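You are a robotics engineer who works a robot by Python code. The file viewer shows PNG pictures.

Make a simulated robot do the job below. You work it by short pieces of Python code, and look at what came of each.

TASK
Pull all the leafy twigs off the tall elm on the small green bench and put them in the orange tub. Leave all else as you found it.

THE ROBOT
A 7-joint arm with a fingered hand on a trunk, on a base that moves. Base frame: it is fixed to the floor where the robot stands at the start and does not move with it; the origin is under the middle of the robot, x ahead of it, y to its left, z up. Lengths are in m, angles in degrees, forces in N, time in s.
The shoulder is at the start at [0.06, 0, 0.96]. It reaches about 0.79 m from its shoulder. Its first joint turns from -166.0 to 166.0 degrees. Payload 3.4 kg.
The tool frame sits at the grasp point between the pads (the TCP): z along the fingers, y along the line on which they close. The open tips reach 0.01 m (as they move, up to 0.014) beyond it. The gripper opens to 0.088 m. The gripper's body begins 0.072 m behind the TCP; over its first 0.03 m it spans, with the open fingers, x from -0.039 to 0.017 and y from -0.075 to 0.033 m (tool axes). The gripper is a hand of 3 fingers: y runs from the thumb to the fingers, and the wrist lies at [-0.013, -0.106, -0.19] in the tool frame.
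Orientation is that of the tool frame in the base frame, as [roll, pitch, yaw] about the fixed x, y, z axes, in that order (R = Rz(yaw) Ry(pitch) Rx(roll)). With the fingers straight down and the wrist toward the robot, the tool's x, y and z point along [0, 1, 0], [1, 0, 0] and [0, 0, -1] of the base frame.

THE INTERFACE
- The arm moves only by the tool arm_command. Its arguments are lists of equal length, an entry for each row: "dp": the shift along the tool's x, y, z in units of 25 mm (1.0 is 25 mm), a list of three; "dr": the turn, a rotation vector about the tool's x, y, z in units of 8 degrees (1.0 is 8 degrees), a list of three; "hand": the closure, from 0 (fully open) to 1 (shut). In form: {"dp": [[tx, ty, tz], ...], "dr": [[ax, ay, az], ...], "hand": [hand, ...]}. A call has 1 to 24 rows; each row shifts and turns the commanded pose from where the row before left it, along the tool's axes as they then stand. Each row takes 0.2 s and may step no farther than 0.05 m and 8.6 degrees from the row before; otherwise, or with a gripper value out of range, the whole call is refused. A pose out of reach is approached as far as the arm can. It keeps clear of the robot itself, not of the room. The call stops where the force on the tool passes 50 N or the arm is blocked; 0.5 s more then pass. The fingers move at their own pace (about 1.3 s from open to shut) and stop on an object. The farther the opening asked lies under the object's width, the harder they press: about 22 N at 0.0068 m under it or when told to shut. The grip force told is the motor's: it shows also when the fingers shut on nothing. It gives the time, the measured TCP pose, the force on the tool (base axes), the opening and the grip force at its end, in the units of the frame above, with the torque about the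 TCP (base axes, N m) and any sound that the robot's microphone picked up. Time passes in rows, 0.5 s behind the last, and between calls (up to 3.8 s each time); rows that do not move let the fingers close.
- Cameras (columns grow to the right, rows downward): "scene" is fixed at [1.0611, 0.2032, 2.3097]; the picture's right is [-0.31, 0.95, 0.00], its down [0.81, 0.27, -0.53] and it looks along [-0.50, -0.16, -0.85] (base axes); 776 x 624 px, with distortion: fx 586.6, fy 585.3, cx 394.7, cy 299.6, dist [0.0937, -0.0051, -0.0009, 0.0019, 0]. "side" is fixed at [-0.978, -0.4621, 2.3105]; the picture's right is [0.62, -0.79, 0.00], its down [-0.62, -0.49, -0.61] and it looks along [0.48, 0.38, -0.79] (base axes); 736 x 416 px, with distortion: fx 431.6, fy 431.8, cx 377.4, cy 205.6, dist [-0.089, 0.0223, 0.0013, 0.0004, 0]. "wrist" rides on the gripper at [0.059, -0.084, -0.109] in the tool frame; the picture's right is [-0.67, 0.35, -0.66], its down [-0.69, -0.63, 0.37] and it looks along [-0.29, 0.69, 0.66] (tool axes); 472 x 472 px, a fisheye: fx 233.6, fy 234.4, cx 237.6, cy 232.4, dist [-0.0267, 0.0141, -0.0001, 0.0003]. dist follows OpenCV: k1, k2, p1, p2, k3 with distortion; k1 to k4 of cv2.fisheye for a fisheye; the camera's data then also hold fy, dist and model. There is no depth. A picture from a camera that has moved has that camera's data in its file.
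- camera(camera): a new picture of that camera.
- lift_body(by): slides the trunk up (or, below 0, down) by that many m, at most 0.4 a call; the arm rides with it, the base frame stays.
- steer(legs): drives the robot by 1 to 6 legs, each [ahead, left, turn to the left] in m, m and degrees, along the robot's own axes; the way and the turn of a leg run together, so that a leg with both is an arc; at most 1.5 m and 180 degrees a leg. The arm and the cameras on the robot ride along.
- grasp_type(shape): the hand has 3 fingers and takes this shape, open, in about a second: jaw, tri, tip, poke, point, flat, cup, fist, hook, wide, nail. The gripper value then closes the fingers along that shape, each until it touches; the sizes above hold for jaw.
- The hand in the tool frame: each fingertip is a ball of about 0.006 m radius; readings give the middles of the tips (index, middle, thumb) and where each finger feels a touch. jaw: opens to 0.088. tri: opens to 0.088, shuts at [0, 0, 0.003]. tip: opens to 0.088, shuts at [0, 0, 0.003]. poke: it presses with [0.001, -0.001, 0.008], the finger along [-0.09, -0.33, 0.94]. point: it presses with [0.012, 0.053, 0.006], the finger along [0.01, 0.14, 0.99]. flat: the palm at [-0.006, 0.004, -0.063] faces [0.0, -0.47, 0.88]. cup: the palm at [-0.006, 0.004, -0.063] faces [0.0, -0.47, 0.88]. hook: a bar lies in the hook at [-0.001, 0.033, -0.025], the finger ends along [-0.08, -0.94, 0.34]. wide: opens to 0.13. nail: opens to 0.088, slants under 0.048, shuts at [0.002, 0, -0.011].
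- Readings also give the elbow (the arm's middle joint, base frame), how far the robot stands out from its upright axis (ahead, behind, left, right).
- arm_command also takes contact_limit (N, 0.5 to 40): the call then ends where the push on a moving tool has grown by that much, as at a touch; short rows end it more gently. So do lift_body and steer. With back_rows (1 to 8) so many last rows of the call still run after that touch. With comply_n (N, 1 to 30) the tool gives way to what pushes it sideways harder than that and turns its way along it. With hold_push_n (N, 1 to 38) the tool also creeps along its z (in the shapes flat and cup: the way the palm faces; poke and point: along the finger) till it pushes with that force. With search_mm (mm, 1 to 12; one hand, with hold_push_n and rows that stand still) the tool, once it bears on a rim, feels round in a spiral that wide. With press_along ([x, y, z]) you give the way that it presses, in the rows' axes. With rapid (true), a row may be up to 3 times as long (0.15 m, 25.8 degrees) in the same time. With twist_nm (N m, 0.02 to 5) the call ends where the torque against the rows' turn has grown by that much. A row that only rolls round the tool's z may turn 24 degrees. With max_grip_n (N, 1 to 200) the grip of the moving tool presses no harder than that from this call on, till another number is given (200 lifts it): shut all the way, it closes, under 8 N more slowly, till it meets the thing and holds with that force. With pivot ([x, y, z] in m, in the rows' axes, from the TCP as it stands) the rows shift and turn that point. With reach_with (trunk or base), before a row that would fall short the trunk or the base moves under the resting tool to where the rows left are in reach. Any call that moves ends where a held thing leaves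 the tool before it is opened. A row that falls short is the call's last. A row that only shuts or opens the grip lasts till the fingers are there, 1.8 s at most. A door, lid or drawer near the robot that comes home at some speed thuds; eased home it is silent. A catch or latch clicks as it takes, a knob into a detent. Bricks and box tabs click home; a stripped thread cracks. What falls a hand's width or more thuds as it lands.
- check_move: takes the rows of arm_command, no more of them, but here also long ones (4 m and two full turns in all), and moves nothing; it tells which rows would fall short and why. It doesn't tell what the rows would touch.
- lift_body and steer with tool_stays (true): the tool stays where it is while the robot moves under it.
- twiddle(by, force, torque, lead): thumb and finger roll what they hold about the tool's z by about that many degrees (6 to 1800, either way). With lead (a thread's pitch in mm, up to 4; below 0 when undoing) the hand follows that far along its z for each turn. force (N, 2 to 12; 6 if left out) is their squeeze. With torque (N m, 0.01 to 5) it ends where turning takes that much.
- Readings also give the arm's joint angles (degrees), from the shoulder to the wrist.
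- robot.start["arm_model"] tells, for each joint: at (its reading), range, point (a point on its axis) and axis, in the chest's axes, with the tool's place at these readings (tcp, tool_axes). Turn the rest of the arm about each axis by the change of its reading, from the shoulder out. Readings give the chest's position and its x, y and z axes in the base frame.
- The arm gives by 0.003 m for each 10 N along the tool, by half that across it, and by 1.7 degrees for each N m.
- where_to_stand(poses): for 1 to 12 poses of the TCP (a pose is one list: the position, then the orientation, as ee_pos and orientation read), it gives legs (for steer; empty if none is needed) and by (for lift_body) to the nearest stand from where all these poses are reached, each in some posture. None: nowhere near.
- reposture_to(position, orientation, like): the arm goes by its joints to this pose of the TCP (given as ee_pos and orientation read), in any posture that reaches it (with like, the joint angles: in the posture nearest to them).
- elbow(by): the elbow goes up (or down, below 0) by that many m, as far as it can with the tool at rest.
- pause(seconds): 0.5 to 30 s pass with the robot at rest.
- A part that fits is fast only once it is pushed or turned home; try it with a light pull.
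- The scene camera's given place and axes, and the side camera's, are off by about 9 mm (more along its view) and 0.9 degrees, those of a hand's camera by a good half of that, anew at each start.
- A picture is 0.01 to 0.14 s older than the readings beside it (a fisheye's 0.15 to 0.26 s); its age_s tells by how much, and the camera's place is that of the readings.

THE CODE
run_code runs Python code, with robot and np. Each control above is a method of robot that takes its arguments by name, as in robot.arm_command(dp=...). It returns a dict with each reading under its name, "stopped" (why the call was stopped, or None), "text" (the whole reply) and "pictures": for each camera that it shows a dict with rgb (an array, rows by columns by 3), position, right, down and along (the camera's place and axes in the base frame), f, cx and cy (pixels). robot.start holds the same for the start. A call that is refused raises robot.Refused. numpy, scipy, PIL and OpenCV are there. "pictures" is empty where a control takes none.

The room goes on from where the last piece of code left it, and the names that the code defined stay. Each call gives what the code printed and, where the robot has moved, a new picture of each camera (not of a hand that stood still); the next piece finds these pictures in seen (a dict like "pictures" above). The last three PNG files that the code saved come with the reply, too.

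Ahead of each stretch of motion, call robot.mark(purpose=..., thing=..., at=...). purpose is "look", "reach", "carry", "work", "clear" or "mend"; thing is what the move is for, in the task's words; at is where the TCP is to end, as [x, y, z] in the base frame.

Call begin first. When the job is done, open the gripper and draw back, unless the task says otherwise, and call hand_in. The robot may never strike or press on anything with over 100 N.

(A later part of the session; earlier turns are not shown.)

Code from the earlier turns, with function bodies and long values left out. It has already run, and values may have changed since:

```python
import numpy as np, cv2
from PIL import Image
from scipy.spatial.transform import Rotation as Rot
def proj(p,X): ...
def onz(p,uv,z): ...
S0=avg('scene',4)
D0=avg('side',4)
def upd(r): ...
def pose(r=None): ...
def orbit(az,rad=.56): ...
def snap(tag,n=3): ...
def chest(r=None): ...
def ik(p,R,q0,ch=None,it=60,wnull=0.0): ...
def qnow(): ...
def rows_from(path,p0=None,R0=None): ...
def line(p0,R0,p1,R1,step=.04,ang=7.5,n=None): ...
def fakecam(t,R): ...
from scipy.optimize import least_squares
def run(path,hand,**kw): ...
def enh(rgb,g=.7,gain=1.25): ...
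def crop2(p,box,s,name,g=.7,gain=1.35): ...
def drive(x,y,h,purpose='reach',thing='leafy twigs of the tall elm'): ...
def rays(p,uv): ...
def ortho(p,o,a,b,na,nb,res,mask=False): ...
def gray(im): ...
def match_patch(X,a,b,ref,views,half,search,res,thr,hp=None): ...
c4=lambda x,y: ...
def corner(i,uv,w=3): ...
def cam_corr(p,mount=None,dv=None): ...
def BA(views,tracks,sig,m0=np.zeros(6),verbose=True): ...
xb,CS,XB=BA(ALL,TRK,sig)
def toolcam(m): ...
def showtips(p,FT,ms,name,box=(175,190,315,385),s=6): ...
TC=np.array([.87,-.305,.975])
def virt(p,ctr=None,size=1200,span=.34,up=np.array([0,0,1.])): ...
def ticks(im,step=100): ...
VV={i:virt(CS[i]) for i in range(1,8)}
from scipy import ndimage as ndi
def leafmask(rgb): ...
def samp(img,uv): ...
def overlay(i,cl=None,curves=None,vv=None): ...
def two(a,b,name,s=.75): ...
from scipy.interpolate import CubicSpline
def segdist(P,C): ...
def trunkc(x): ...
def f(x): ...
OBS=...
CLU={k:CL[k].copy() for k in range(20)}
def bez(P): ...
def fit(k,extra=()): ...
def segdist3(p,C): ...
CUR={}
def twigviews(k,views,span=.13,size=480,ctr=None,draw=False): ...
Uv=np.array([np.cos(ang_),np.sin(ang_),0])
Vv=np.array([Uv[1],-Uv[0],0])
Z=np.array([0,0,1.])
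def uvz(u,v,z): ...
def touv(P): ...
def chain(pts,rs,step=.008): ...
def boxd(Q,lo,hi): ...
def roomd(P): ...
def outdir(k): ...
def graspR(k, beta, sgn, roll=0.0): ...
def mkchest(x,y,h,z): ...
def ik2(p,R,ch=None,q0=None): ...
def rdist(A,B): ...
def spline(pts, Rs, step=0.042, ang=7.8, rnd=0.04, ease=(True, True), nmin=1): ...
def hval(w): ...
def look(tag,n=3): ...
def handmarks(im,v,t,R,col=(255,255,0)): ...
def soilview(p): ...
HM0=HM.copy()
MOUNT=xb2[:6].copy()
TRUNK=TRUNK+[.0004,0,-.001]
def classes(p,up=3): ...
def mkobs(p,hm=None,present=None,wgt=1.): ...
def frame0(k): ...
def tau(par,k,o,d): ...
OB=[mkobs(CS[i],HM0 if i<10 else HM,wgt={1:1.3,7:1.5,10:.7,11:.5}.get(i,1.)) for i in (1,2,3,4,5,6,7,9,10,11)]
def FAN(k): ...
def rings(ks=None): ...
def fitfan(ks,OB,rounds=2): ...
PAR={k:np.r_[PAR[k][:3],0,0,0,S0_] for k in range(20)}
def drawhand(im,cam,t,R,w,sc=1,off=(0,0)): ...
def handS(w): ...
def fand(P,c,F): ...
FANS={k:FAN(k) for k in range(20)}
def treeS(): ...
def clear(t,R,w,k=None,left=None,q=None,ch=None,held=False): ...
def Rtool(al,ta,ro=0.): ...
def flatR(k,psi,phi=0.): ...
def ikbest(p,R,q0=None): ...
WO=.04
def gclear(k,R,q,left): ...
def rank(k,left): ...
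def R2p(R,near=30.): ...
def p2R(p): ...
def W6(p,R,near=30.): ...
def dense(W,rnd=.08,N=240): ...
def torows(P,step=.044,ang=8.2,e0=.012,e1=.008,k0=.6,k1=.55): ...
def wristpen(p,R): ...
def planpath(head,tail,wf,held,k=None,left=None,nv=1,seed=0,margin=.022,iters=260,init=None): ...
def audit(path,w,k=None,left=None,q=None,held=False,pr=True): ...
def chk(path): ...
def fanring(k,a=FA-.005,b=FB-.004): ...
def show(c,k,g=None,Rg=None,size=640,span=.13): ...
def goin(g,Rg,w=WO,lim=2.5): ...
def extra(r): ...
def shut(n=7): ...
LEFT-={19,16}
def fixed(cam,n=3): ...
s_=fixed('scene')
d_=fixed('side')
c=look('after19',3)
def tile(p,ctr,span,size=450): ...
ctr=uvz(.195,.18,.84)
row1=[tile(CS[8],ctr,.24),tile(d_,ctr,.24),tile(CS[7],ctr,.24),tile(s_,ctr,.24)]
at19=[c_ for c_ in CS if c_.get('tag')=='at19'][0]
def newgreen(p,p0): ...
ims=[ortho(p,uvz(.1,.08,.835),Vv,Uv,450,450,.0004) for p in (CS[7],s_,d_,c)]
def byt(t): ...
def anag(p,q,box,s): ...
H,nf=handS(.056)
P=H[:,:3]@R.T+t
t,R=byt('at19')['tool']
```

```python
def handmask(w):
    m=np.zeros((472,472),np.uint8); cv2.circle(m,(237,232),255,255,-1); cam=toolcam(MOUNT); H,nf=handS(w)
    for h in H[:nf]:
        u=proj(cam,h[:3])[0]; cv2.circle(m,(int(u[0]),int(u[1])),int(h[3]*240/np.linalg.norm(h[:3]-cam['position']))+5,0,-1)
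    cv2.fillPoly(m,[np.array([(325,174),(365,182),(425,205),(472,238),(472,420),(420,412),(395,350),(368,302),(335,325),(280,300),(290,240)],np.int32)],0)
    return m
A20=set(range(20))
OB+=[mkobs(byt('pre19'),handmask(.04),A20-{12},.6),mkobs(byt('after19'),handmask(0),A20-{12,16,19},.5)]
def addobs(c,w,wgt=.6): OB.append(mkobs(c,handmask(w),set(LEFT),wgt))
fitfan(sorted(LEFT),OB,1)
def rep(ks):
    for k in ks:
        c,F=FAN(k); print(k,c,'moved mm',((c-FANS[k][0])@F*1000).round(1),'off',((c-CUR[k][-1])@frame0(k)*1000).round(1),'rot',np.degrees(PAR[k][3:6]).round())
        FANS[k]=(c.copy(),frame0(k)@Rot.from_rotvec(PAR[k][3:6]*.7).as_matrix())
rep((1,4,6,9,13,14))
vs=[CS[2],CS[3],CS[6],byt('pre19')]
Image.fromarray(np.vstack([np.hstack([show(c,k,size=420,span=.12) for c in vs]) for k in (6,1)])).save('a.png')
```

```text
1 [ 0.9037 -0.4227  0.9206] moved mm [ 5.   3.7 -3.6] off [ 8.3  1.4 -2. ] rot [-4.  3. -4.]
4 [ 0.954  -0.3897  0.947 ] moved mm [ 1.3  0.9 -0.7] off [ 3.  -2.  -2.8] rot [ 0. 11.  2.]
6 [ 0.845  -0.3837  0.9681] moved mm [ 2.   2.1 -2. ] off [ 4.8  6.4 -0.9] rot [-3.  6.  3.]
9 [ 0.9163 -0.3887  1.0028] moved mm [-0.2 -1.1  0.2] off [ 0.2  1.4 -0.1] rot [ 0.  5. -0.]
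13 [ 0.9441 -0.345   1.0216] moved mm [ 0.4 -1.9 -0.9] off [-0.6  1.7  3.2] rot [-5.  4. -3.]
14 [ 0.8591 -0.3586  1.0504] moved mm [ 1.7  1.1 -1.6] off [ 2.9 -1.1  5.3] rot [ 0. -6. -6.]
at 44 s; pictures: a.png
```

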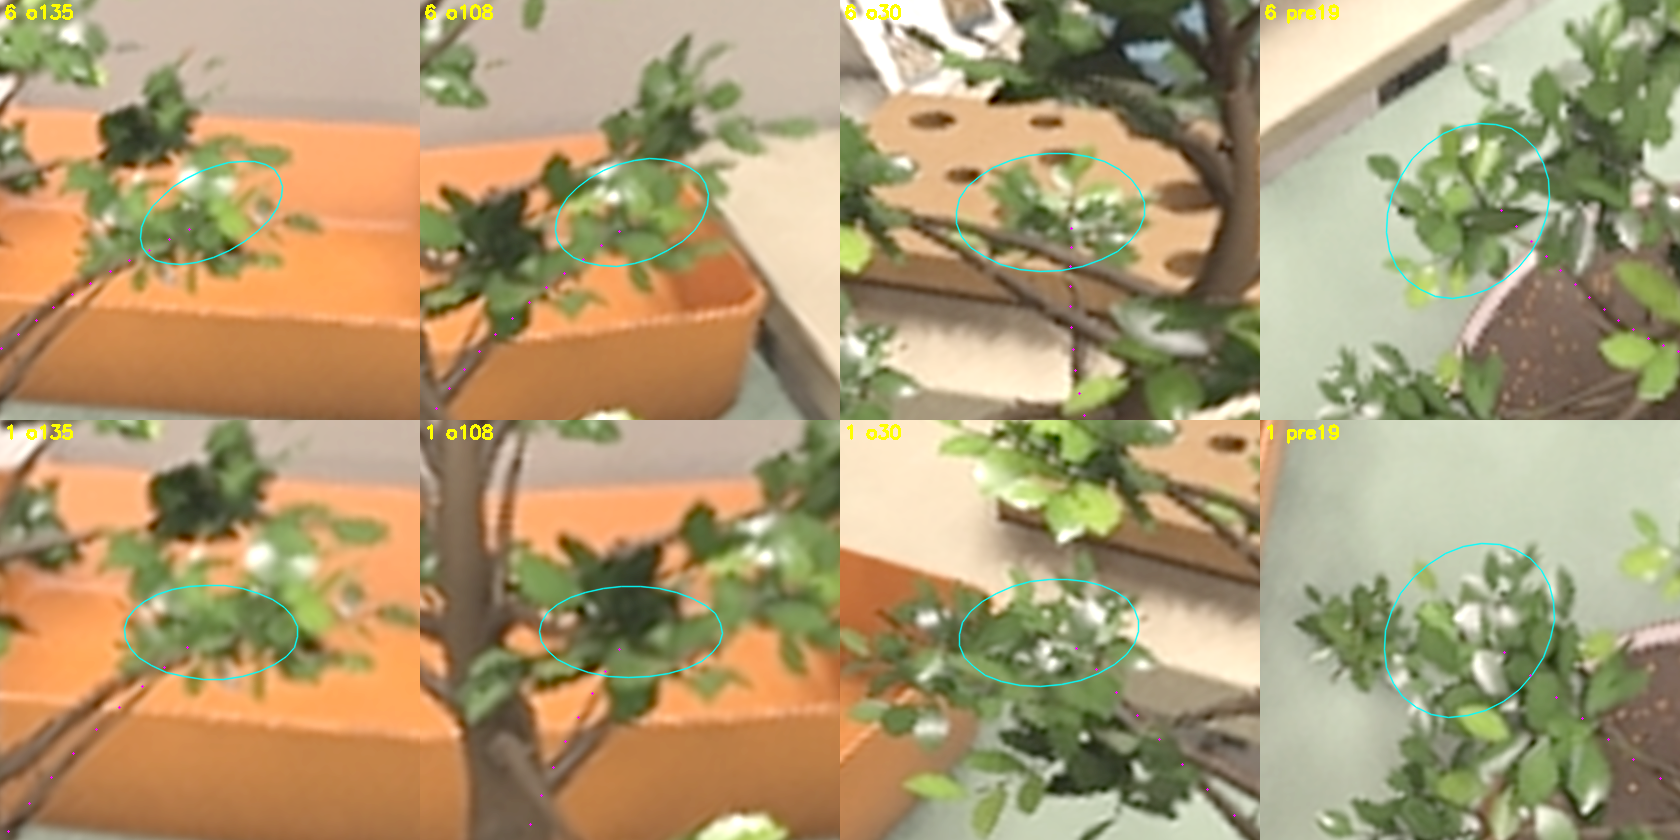

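```python
FANS[6]=(CUR[6][-1]+frame0(6)@[.003,.002,.0015],frame0(6)@Rot.from_euler('y',4,degrees=True).as_matrix())
def go(path,ws,**kw):
    ws=[ws]*len(path) if np.isscalar(ws) else list(ws); hs=[1. if w<0 else hval(w) for w in ws]
    n=int(np.ceil(len(path)/24)); cut=np.linspace(0,len(path),n+1).astype(int); heard=[]
    for a,b in zip(cut[:-1],cut[1:]):
        r=run(path[a:b],hs[a:b],**kw)
        if r.get('heard'): heard.append(r['heard'])
        if r['stopped']: break
    print('go: t',r['t'],r['stopped'],'err mm',((pose()[0]-path[-1][0])*1000).round(1),'deg %.1f'%rdist(pose()[1],path[-1][1]),'w',r['grip_width'],'grip',r['grasp_force'],'q',np.round(r['joint angles']),heard,{k:v for k,v in extra(r).items() if k!='heard'})
    return r
k=6; g=FANS[k][0]
for psi in (40,50,60,70):
    Rg=flatR(k,psi,3); b=ikbest(g,Rg); print(psi,b and (np.degrees(b[0]).round(),gclear(k,Rg,b[0],LEFT).round(3),ikbest(g+FANS[k][1][:,0]*.03,Rg,b[0]) is not None))
Rg=flatR(k,60,3); t,R=pose(); w0=W6(t,R); wg=W6(g,Rg); pre=wg-np.r_[Rg[:,2]*.05,0,0,0]
P,c=planpath([w0,w0-np.r_[R[:,2]*.02,0,0,0]],[pre-np.r_[Rg[:,2]*.02,0,0,0],pre],lambda s:.04*min(1,s*3),False,margin=.03,iters=300)
path=torows(P,step=.04); ws=np.minimum(1,np.arange(1,len(path)+1)/4)*WO; o=audit(path,ws); print(w0,wg)
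if o[1]<1e-3 and o[0].min()>.008:
    robot.mark(purpose='reach',thing='leafy twig',at=g.tolist())
    r=go(path,ws); c=look('pre6',2); Image.fromarray(show(c,k,g,Rg,800,.13)).save('a.png')
```

```text
40 (array([-23.,  63.,  -9.,  44., -21.,  92., -29.]), array([0.045, 0.024, 0.1  ]), False)
50 (array([-26.,  57.,  -8.,  56., -28.,  84., -30.]), array([0.045, 0.02 , 0.099]), True)
60 (array([-29.,  53.,  -7.,  66., -35.,  77., -31.]), array([0.044, 0.013, 0.098]), True)
70 (array([-31.,  49.,  -7.,  76., -43.,  71., -30.]), array([0.041, 0.006, 0.095]), True)
rows 11 clear wood/leaf/room [0.026 0.019 0.12 ] at [ 0 10 10] ikerr 0.0000 jump 6 margin 29 [-40.  62. -27.  50. -17.  83. -39.]
[ 0.8615 -0.3134  1.105  43.172   3.9957 21.5438] [ 0.8437 -0.3787  0.9694 97.3796 32.8909 26.2198]
go: t 46.5 None err mm [-0.3 -1.3 -1.8] deg 0.3 w 0.0398 grip 0.0 q [-39.  63. -25.  49. -18.  84. -39.] [] {}
at 47 s; pictures: scene, wrist, side, a.png
```

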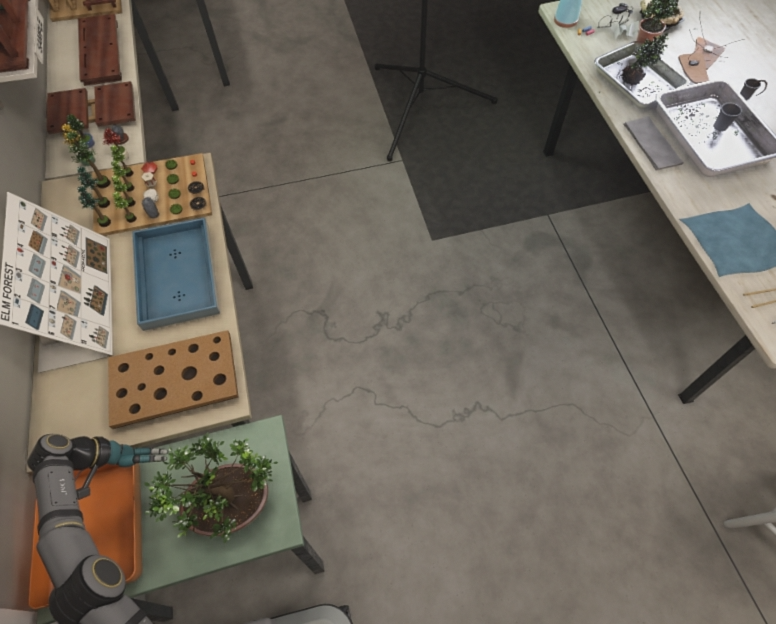

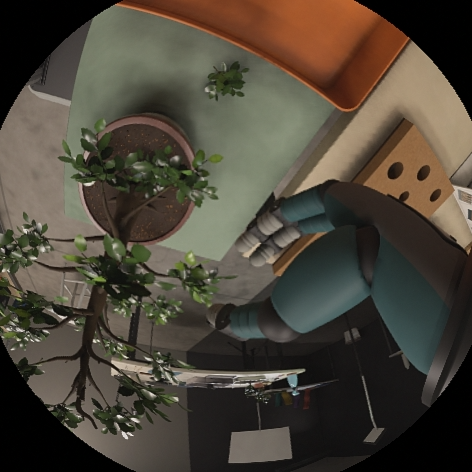

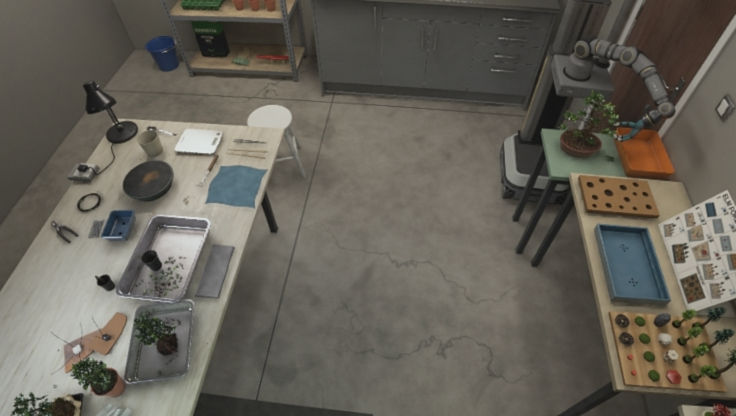

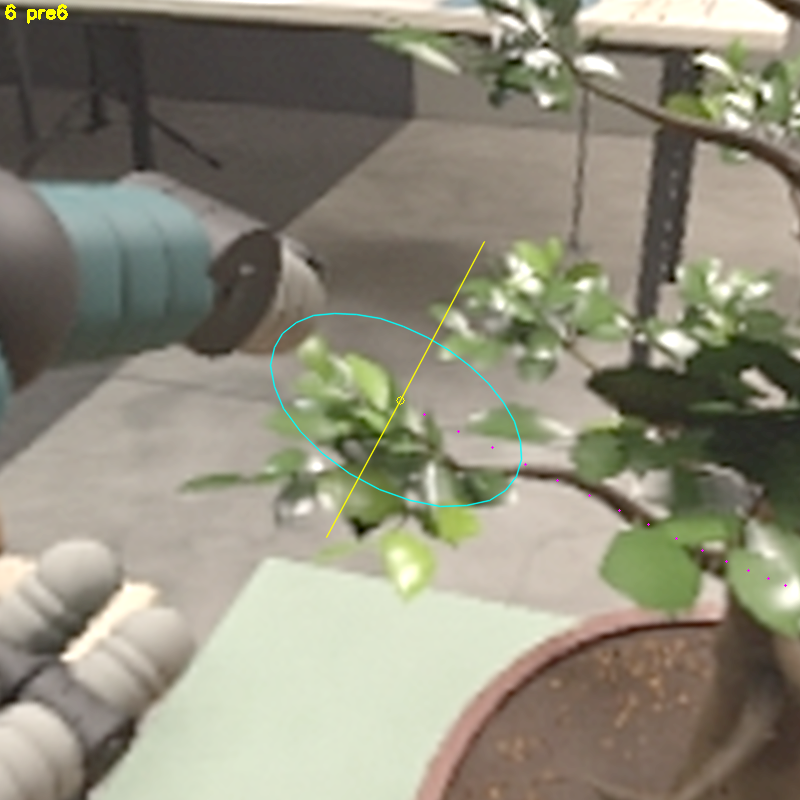

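```python
c=byt('pre6'); addobs(c,.04,1.)
fitfan(sorted(LEFT),OB,2); rep(sorted(LEFT))
v=virt(c,TC,1300,.3); Image.fromarray(overlay(0,None,{k:fanring(k) for k in LEFT},v)).save('a.png')
Image.fromarray(np.hstack([tile(c,uvz(.146,.322,.772),.09,500),tile(c,uvz(.195,.2,.835),.12,500)])).save('b.png')
```

```text
0 [ 0.798  -0.2122  0.921 ] moved mm [ 0.1 -0.1 -0.1] off [-0.1  0.7  4.7] rot [ 8. -6.  5.]
1 [ 0.9051 -0.4141  0.9259] moved mm [-7.4  3.   6.4] off [0.9 3.4 4.7] rot [4. 1. 5.]
2 [ 0.9499 -0.2396  0.9255] moved mm [-0.1  0.6  0.6] off [ 2.7 -1.2 -0.7] rot [-1.  5. -0.]
3 [ 0.7801 -0.2799  0.9366] moved mm [ 0.2 -0.1  0.2] off [0.8 1.4 1. ] rot [ 1. -1.  3.]
4 [ 0.9505 -0.392   0.9465] moved mm [-0.9 -4.1 -0.6] off [ 1.8 -6.1 -2.9] rot [-3. 10. -4.]
5 [ 0.8356 -0.2009  0.9622] moved mm [ 0.3 -0.2  0.3] off [4.6 0.5 1.7] rot [-0.  1. -2.]
6 [ 0.8457 -0.3866  0.9652] moved mm [ 3.1  6.6 -5.4] off [ 4.9  8.8 -4.1] rot [-1.  3.  8.]
7 [ 0.809  -0.2319  0.988 ] moved mm [ 0.8 -0.4  0.8] off [1.9 2.6 1.8] rot [ 2.  3. -1.]
8 [ 0.9651 -0.3042  0.985 ] moved mm [-0.1 -0.3 -0.5] off [ 2.4 -6.6 -3.4] rot [3. 1. 1.]
9 [ 0.9174 -0.394   0.9995] moved mm [ 4.9 -0.7 -3.8] off [ 3.9  0.7 -5.1] rot [-0. 16. -0.]
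10 [ 0.926  -0.2467  1.0202] moved mm [-0.  -0.3 -0.2] off [ 0.3 -2.5  0.7] rot [ 2. -0. -1.]
11 [ 0.8153 -0.3306  1.0201] moved mm [ 0.   1.1 -1.2] off [-1.3  1.7  3.8] rot [-2. -7.  1.]
13 [ 0.9444 -0.3451  1.0214] moved mm [ 0.2  0.1 -0.3] off [-0.4  1.8  3. ] rot [-3.  3. -1.]
14 [ 0.8592 -0.3588  1.0496] moved mm [-0.2  0.2 -0.8] off [ 2.8 -0.8  4.6] rot [ 0. -4. -6.]
15 [ 0.9249 -0.2875  1.0569] moved mm [-0.6 -0.7 -0.6] off [-0.4 -5.   2.5] rot [ 0. -3. -2.]
17 [ 0.834  -0.2778  1.0752] moved mm [-0.1  1.4 -0.8] off [1.  2.3 6. ] rot [ 8. -2. 13.]
18 [ 0.8823 -0.2677  1.0843] moved mm [-1.3 -0.7 -0. ] off [-5.7  9.1  9.4] rot [ 7. -4.  0.]
at 47 s; pictures: a.png, b.png
```

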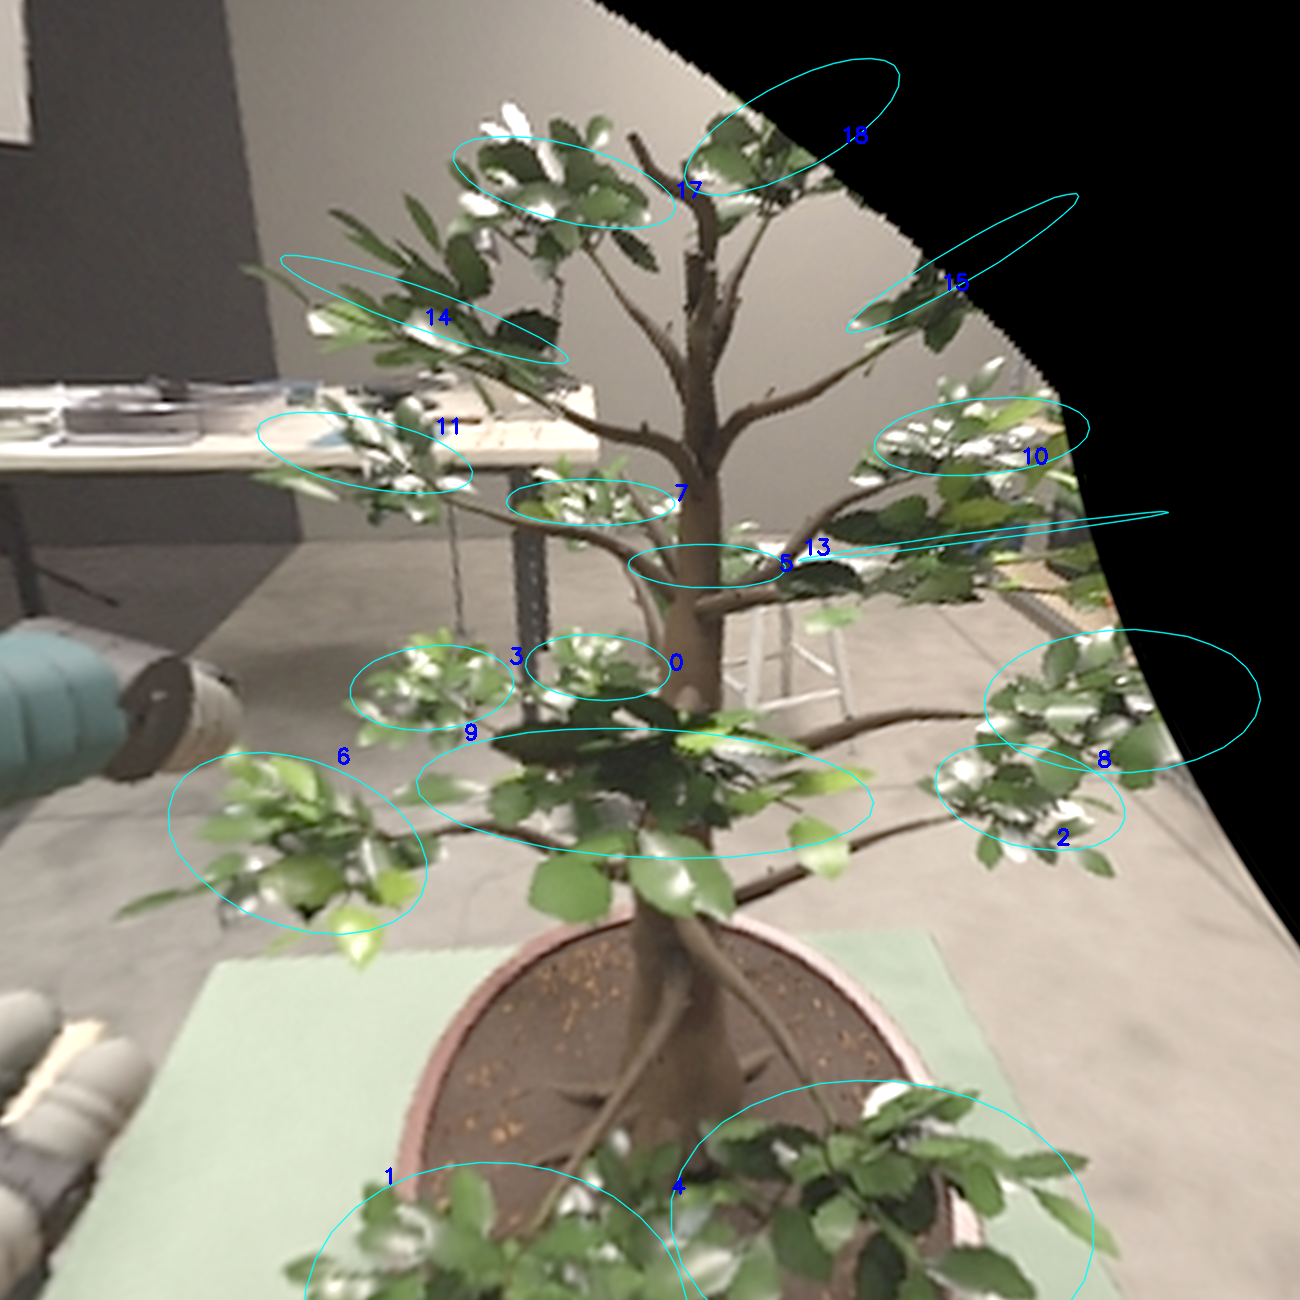

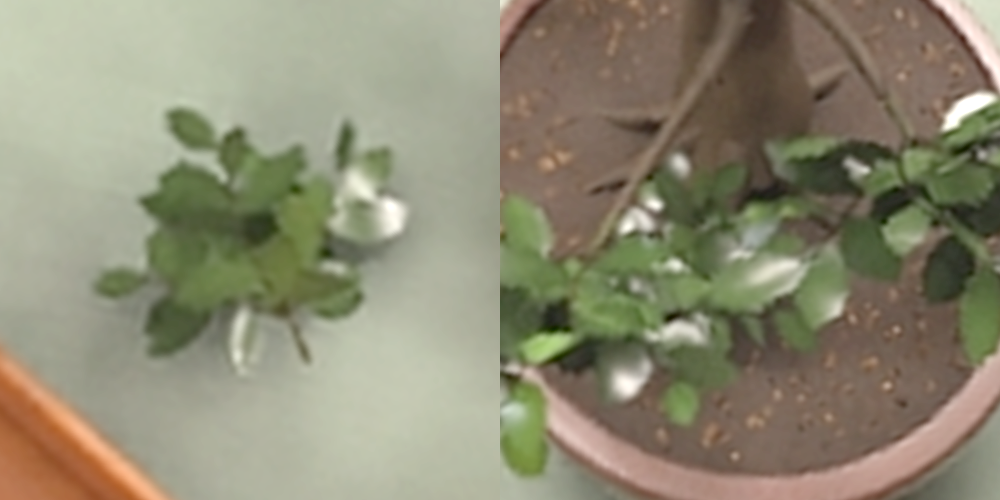

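```python
VP6=v
OBS2={k:[] for k in range(20)}
for k in OBS:
    for i,p in OBS[k].items():
        cam={a:b for a,b in VV[i].items() if a!='rgb'}; cam['position']=cam['position']+[.0004,0,-.001]; OBS2[k].append((cam,np.array(p,float),6 if i==7 else 3.5))
def addpick(k,v,pts,s=4): OBS2[k].append(({a:b for a,b in v.items() if a!='rgb'},np.array(pts,float),s))
for k,p in {6:[(550,848),(500,828),(450,828),(385,838)],11:[(665,585),(620,550),(530,523),(445,497)],14:[(695,470),(650,437),(585,420),(530,392),(470,362)],17:[(685,390),(650,330),(590,250)],18:[(720,350),(740,280),(770,210)],15:[(715,460),(740,415),(820,392),(890,340)],10:[(780,560),(830,510),(910,478)],13:[(700,605),(780,590)],8:[(805,742),(860,722),(920,714),(985,716)],2:[(738,895),(800,868),(880,835),(950,820)],1:[(680,995),(630,1090),(575,1170),(535,1230)],4:[(685,920),(730,970),(785,1040),(832,1120)],7:[(672,560),(650,510),(635,492)]}.items(): addpick(k,VP6,p)
sk=np.linspace(0,1,6); s41=np.linspace(0,1,41); BS=CubicSpline(sk,np.eye(6),bc_type='natural')(s41)
def fit2(k):
    c=PAR[k][:3]
    def f(x):
        P=x.reshape(6,3); C=BS@P; r=[segdist(p,proj(cam,C))[0]/s for cam,p,s in OBS2[k]]
        u=P[5]-P[4]; u=u/np.linalg.norm(u); h=np.cross(Z,u); h/=np.linalg.norm(h); n=np.cross(u,h)
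        r.append(segdist3(P[0],TRUNK)/.002); r.append((P[5]+n*.003-c)/.002)
        L=np.linalg.norm(np.diff(P,axis=0),axis=1); r.append(np.diff(L)/.001)
        r.append((np.diff(P,2,axis=0)/np.array([.006,.005,.003,.0012])[:,None]).ravel())
        return np.concatenate(r)
    s=least_squares(f,CUR[k][::8].ravel(),x_scale=.01,loss='soft_l1'); n=sum(len(p) for _,p,_ in OBS2[k])
    return BS@s.x.reshape(6,3),np.abs(s.fun[:n]).max()
def azel(d): return np.degrees([np.arctan2(d[1],d[0]),np.arcsin(d[2]/np.linalg.norm(d))]).round()
def refit(ks,pr=True):
    for k in ks:
        Fo=FAN(k)[1]; CUR[k],e=fit2(k); CLU[k]=CUR[k][-1]+frame0(k)[:,2]*.003
        PAR[k][3:6]=0
        if pr: print(k,'branch az,el',azel(outdir(k)),'blob',azel(Fo[:,0]),'err %.1f'%e,'off',((PAR[k][:3]-CUR[k][-1])@frame0(k)*1000).round(1))
refit(sorted(LEFT)); TS,TOWN=treeS()
fitfan(sorted(LEFT),OB,1)
for k in LEFT: FANS[k]=((PAR[k][:3]*.65+CLU[k]*.35),frame0(k)@Rot.from_rotvec(PAR[k][3:6]*.5).as_matrix())
k=6; g=FANS[6][0]; Rg=flatR(6,58,0); print(g,rdist(Rg,pose()[1]),(g-pose()[0])@pose()[1])
Image.fromarray(np.hstack([show(c_,6,g,Rg,480,.1) for c_ in (byt('pre6'),CS[6],CS[3])])).save('a.png')
```

```text
0 branch az,el [132.   8.] blob [135.  13.] err 1.0 off [-0.   0.2  3.7]
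1 branch az,el [-83.  13.] blob [-81.   9.] err 0.7 off [0.1 1.3 3.3]
2 branch az,el [40.  7.] blob [42.  6.] err 1.3 off [-0.   0.4  1.8]
3 branch az,el [172.  11.] blob [174.  13.] err 0.8 off [0.  0.2 2.7]
4 branch az,el [-49.  10.] blob [-46.   7.] err 2.2 off [-0.  -1.   2.3]
5 branch az,el [112.   6.] blob [110.   2.] err 1.6 off [-0.1  0.5  0.7]
6 branch az,el [-116.   14.] blob [-125.   25.] err 1.4 off [0.1 0.4 2.6]
7 branch az,el [131.  13.] blob [135.   6.] err 7.9 off [ 3.1  6.6 -1.4]
8 branch az,el [ 9. 11.] blob [18. 17.] err 1.1 off [0.1 1.  2.8]
9 branch az,el [-68.  13.] blob [-70.   6.] err 1.1 off [-0.2 -0.1  0.6]
10 branch az,el [51. 15.] blob [48. 17.] err 1.1 off [-0.1  0.2  3.4]
11 branch az,el [-155.   19.] blob [-152.   20.] err 2.2 off [ 0.1 -0.3  3.9]
13 branch az,el [-26.  22.] blob [-30.  17.] err 2.0 off [-0.   0.6  2.3]
14 branch az,el [-115.   27.] blob [-123.   24.] err 1.7 off [ 0.3 -1.8  3.9]
15 branch az,el [23. 35.] blob [23. 34.] err 4.6 off [ 0.1 -0.7  2.2]
17 branch az,el [150.  37.] blob [157.  29.] err 2.6 off [ 0.2 -0.9  2.9]
18 branch az,el [51. 36.] blob [57. 40.] err 2.3 off [-4.5  8.6  9. ]
[ 0.8454 -0.3865  0.9652] 18.115773139045412 [0.0011 0.004  0.044 ]
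at 47 s; pictures: a.png
```

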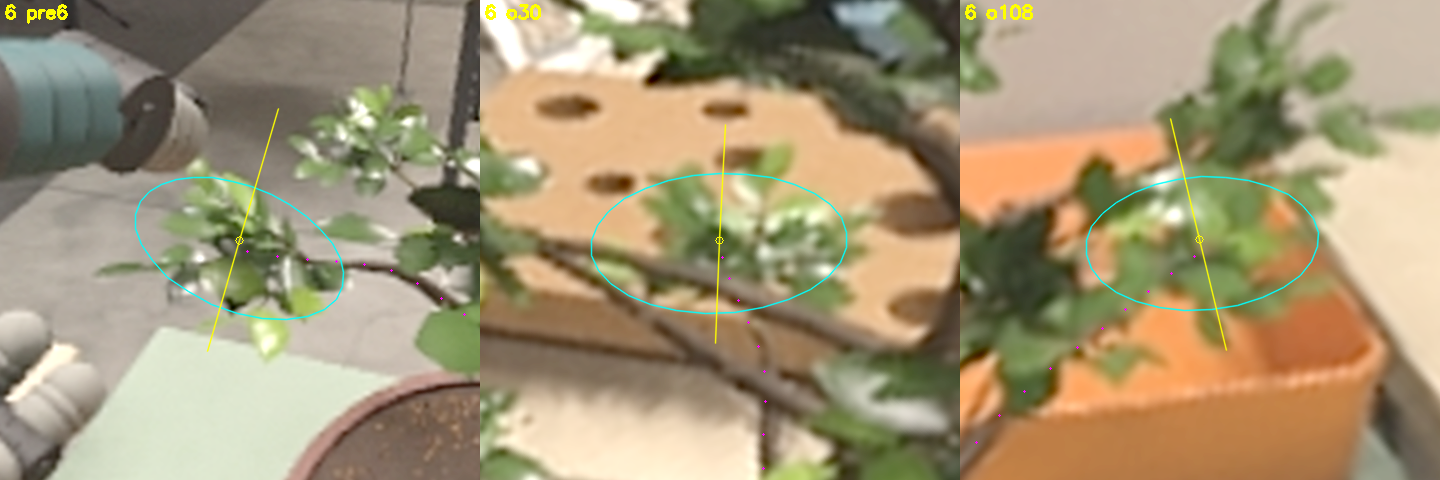

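```python
OBS2[7].pop(); refit([7]); FANS[7]=(PAR[7][:3].copy(),frame0(7))
Rg=flatR(6,52,0); t,R=pose()
path=line(t,R,g-Rg[:,2]*.034,Rg,step=.012,ang=6)+line(g-Rg[:,2]*.034,Rg,g,Rg,step=.012)
o=audit(path,WO,6); H,nf=handS(WO); print([round((fand(H[:,:3]@R_.T+p_,*FANS[6])-H[:,3]).min(),3) for p_,R_ in path],rdist(R,Rg))
r=go(path,WO,contact_limit=2.)
c=look('at6',2)
def stereo(A,B,ctr,F,size=260,span=.085,depths=np.arange(-.03,.0301,.001),win=4.0):
    v=virt(B,ctr,size,span); o=v['position']; I,J=np.meshgrid(np.arange(size),np.arange(size),indexing='ij')
    d=v['along']+((J.reshape(-1,1)-size/2)*v['right']+(I.reshape(-1,1)-size/2)*v['down'])/v['f']; D0_=np.linalg.norm(ctr-o)
    fb=lambda a:cv2.GaussianBlur(a,(0,0),win)
    def ft(rgb):
        a=np.log(rgb.astype(np.float32)+10); return np.dstack([a.mean(2),(a[...,1]-a[...,0])*2,(a[...,1]-a[...,2])*1.5])
    b=ft(v['rgb']); fa=ft(A['rgb']); off=np.median(ft(A['rgb'])[HM0>0][:,0])-np.median(ft(B['rgb'])[HM0>0][:,0]); cost=[]
    for dz in depths:
        uv=proj(A,o+d*(D0_+dz)).astype(np.float32).reshape(size,size,2); a=cv2.remap(fa,uv[...,0],uv[...,1],cv2.INTER_CUBIC); e=a-b; e[...,0]-=.7*fb(e[...,0])+.3*off
        cost.append(fb(np.minimum(np.abs(e).sum(2),.5)))
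    cost=np.array(cost); j=cost.argmin(0); m=cost.min(0); conf=m/np.median(cost,0)
    q=dict(v); leaf=classes(q,1)[0]; ok=leaf&(conf<.5)&(j>0)&(j<len(depths)-1)
    X=(o+d*(D0_+depths[j].reshape(-1,1))).reshape(size,size,3)
    return X[ok],v['rgb'][ok]
def cloudplot(X,col,t,R,FT=None,sc=5000,S=400):
    Q=(X-t)@R; out=[]
    for a,b,nm in ((0,2,'x right, z up'),(2,1,'z right, y down'),(0,1,'x right, y down')):
        im=np.full((S,S,3),235,np.uint8); sg=-1 if b==2 else 1
        for i in range(-4,5): cv2.line(im,(S//2+i*50,0),(S//2+i*50,S),(200,200,200) if i else (255,0,0)); cv2.line(im,(0,S//2+i*50),(S,S//2+i*50),(200,200,200) if i else (255,0,0))
        u=np.clip((Q[:,a]*sc+S/2).astype(int),0,S-1); w=np.clip((sg*Q[:,b]*sc+S/2).astype(int),0,S-1); im[w,u]=enh(col)
        if FT is not None:
            for f_ in FT: cv2.circle(im,(int(f_[a]*sc+S/2),int(sg*f_[b]*sc+S/2)),30,(0,0,255),1)
        cv2.putText(im,nm,(4,14),0,.5,(0,0,0)); out.append(im)
    return np.hstack(out)
X,col=stereo(byt('pre6'),c,g,FANS[6][1]); t,R=pose()
Image.fromarray(np.hstack([show(c,6,t,R,400,.1),cloudplot(X,col,t,R,r['fingertips'])])).save('a.png')
```

```text
7 branch az,el [138.   8.] blob [132.   7.] err 1.4 off [-0.   1.1  2.5]
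rows 6 clear wood/leaf/room [0.042 0.002 0.088] at [5 5 5] ikerr 0.0002 jump 4 margin 30 [-40.  61. -26.  61. -23.  78. -48.]
[np.float64(0.011), np.float64(0.011), np.float64(0.011), np.float64(0.01), np.float64(0.01), np.float64(0.007)] 13.792414186024605
go: t 48.9 None err mm [-0.9 -1.3 -0.7] deg 0.2 w 0.0398 grip 0.1 q [-41.  62. -28.  60. -20.  78. -49.] [] {}
at 49 s; pictures: scene, wrist, side, a.png
```

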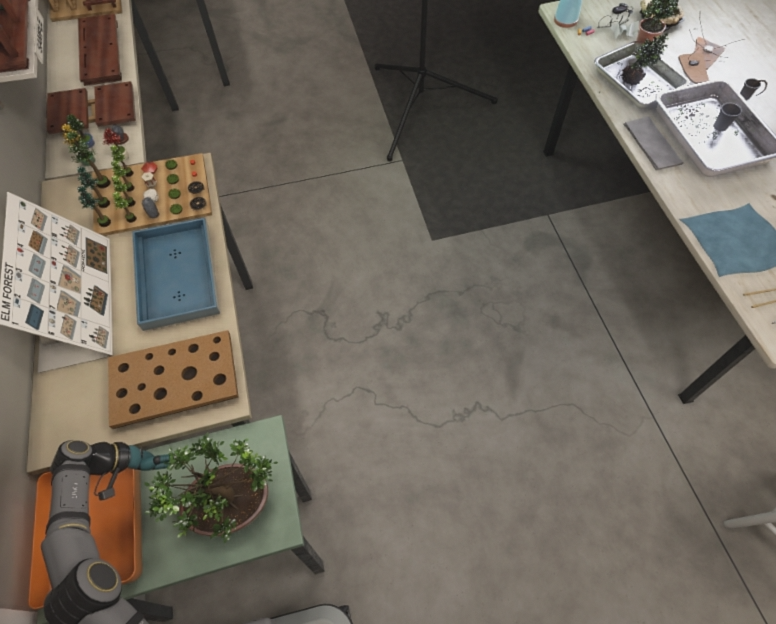

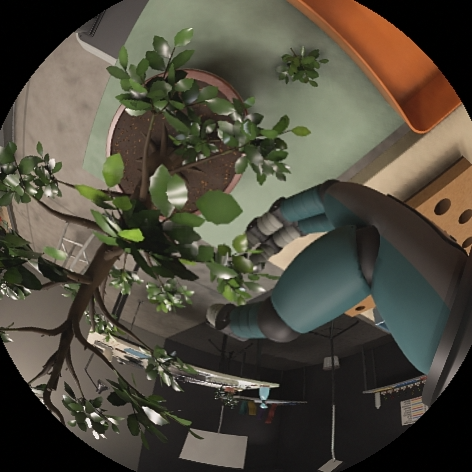

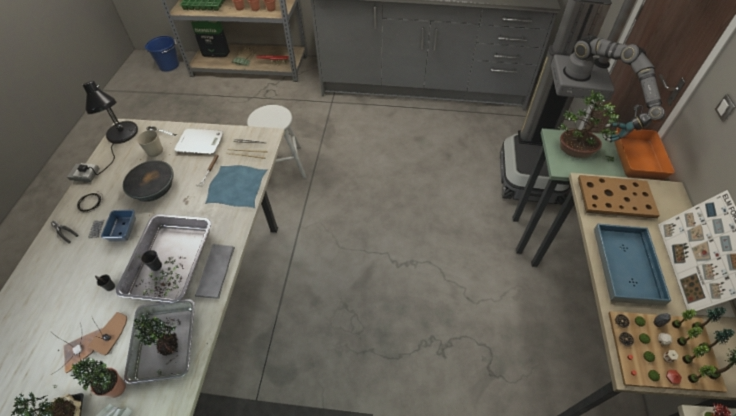

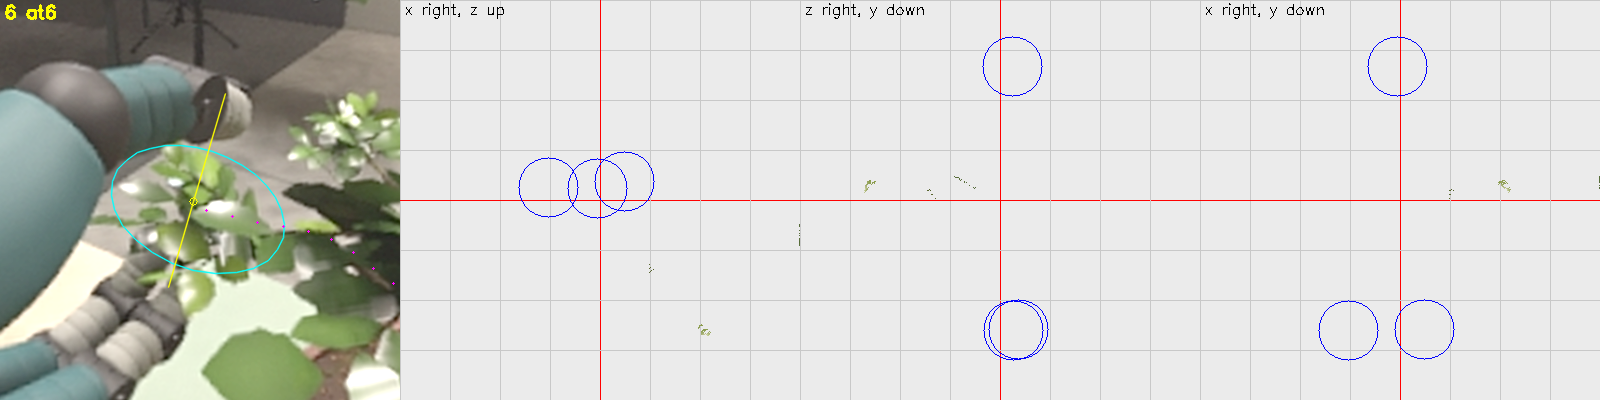

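```python
robot.mark(purpose='work',thing='leafy twig',at=g.tolist())
ims=[]
def step(w,n=1.5):
    r=upd(robot.arm_command(dp=[[0,0,0]],dr=[[0,0,0]],hand=[1. if w<0 else hval(w)],max_grip_n=n))
    print('ask',w,'t',r['t'],'w',r['grip_width'],'grip',r['grasp_force'],'F',r.get('mean force'),(np.array(r['fingertips'])*1000).round(1).tolist(),extra(r),r['stopped'])
    p=robot.camera(camera='wrist')['pictures']['wrist']; ims.append(cv2.resize(enh(p['rgb'],.6,1.4)[215:345,180:310],None,fx=3.5,fy=3.5,interpolation=cv2.INTER_CUBIC)[::-1,::-1]); return r
for w in (.028,.022,.017,.012,.007):
    r=step(w)
    if extra(r) or r['grasp_force']>.4 or r['grip_width']>w+.002: break
Image.fromarray(np.hstack(ims)).save('a.png')
```

```text
ask 0.028 t 50.3 w 0.03 grip 0.0 F [0.08, 0.05, -0.01] [[5.1, 19.7, 3.2], [-8.6, 20.9, 3.0], [0.2, -20.2, 2.7]] {} None
ask 0.022 t 51.7 w 0.0227 grip 0.0 F [-0.07, -0.11, 0.04] [[4.7, 16.7, 2.6], [-9.3, 18.3, 3.1], [0.5, -16.2, 2.2]] {'touch': [None, [-0.0104, 0.0137, 0.0027], None]} None
at 52 s; pictures: scene, wrist, side, a.png
```

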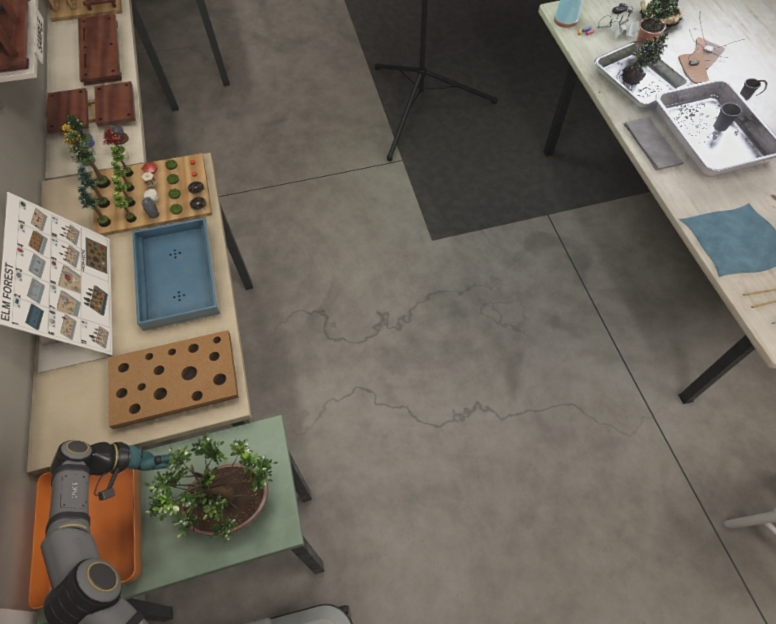

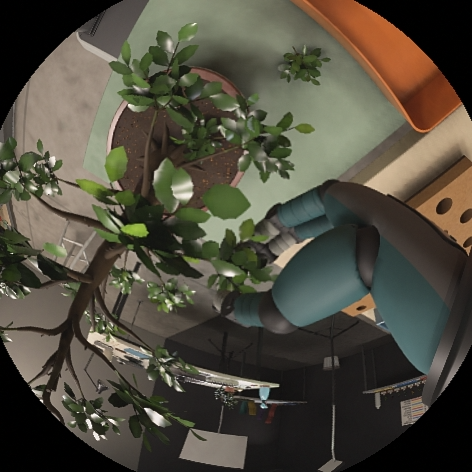

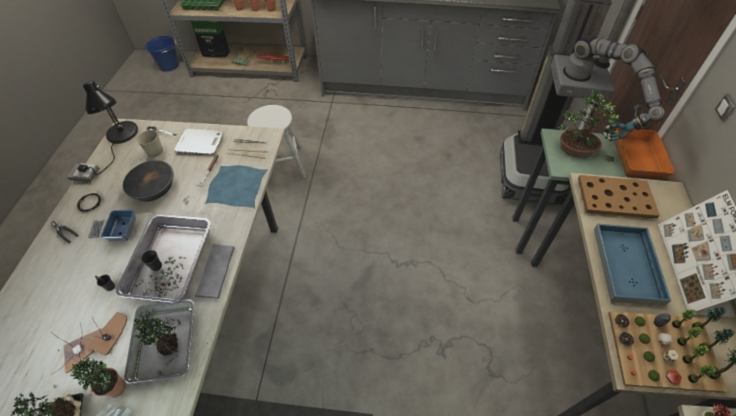

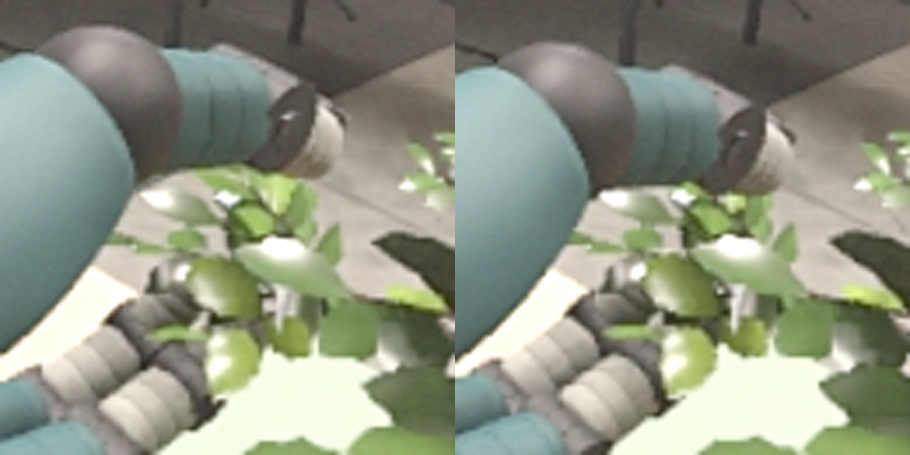

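```python
ims=[]
for w in (.0175,.013):
    r=step(w)
    if r.get('heard') or r['grasp_force']>.4 or (r.get('touch') and r['touch'][2]): break
Image.fromarray(np.hstack(ims)).save('a.png')
```

```text
ask 0.0175 t 54.4 w 0.02 grip 1.7 F [-0.08, 0.31, -0.29] [[5.4, 14.5, 3.1], [-8.8, 17.0, 3.0], [0.3, -15.5, 1.7]] {} None
at 54 s; pictures: scene, wrist, side, a.png
```

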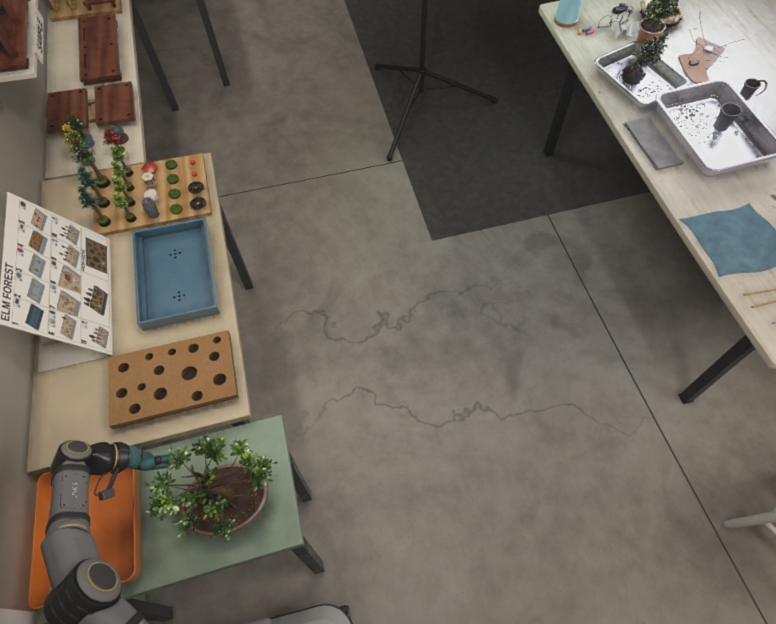

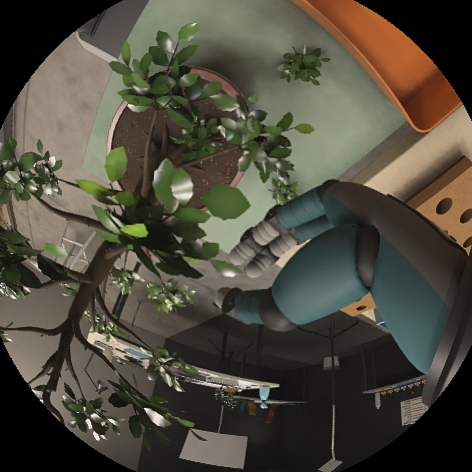

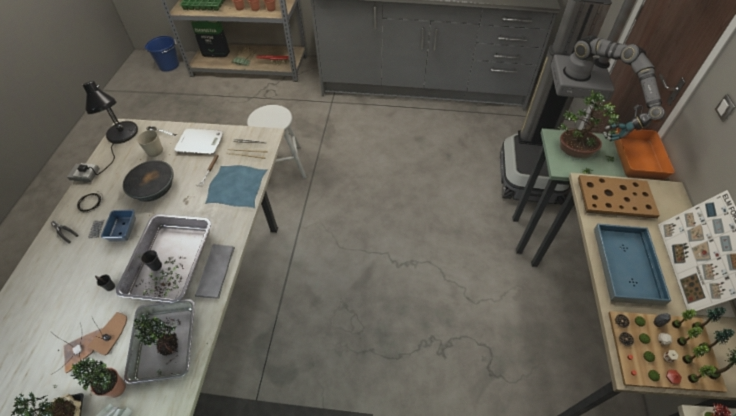

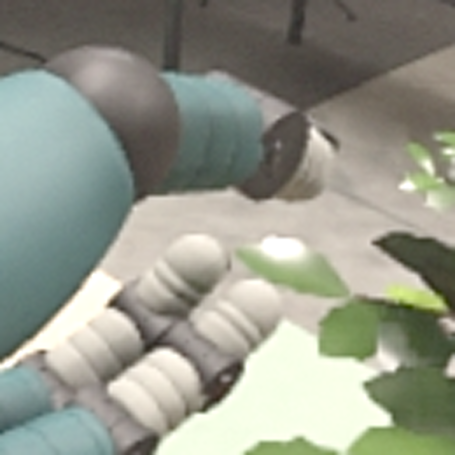

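```python
LEFT-={6}
def stereo(A,B,ctr,size=200,span=.075,depths=np.arange(-.035,.0351,.001),win=2.5,thr=.62,hmB=None):
    v=virt(B,ctr,size,span); o=v['position']; I,J=np.meshgrid(np.arange(size),np.arange(size),indexing='ij')
    d=v['along']+((J.reshape(-1,1)-size/2)*v['right']+(I.reshape(-1,1)-size/2)*v['down'])/v['f']; D0_=np.linalg.norm(ctr-o)
    fb=lambda a,s=win:cv2.GaussianBlur(a,(0,0),s)
    def ft(rgb):
        a=np.log(rgb.astype(np.float32)+8); return np.dstack([a.mean(2)*.6,(a[...,1]-a[...,0])*2,(a[...,1]-a[...,2])*1.2])
    b=ft(v['rgb']); cost=[]
    As=A if isinstance(A,list) else [A]
    for A in As:
        fa=ft(A['rgb']); off=np.median(fa[230:290,320:400,0])-np.median(ft(B['rgb'])[230:290,320:400,0]); cs_=[]
        for dz in depths:
            uv=proj(A,o+d*(D0_+dz)).astype(np.float32).reshape(size,size,2); e=cv2.remap(fa,uv[...,0],uv[...,1],cv2.INTER_CUBIC)-b; e[...,0]-=.5*fb(e[...,0],8)
            e=np.minimum(np.abs(e).sum(2),.6); cs_.append(.5*fb(e)+.5*fb(e,win*2.5))
        cost.append(cs_)
    cost=np.mean(cost,0); j=cost.argmin(0); conf=cost.min(0)/np.median(cost,0)
    ok=classes(v,1)[0]&(conf<thr)&(j>0)&(j<len(depths)-1)
    X=(o+d*(D0_+depths[j].reshape(-1,1))).reshape(size,size,3)
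    return X[ok],v['rgb'][ok]
t,R=byt('at6')['tool']
X,col=stereo(byt('at6'),byt('pre6'),FANS[6][0]); print(len(X))
a=cloudplot(X,col,t,R,[[.0047,.0167,.0026],[-.0093,.0183,.0031],[.0005,-.0162,.0022]])
va=virt(byt('pre6'),FANS[6][0],600,.085); vb=virt(byt('at6'),FANS[6][0],600,.085)
Image.fromarray(np.vstack([a,np.hstack([ticks(enh(va['rgb'],.6,1.4)),ticks(enh(vb['rgb'],.6,1.4))])])).save('a.png')
print(touv(onz(CS[8],(598,171),.77)))
```

```text
372
[0.0495 0.2375 0.77  ]
at 54 s; pictures: a.png
```

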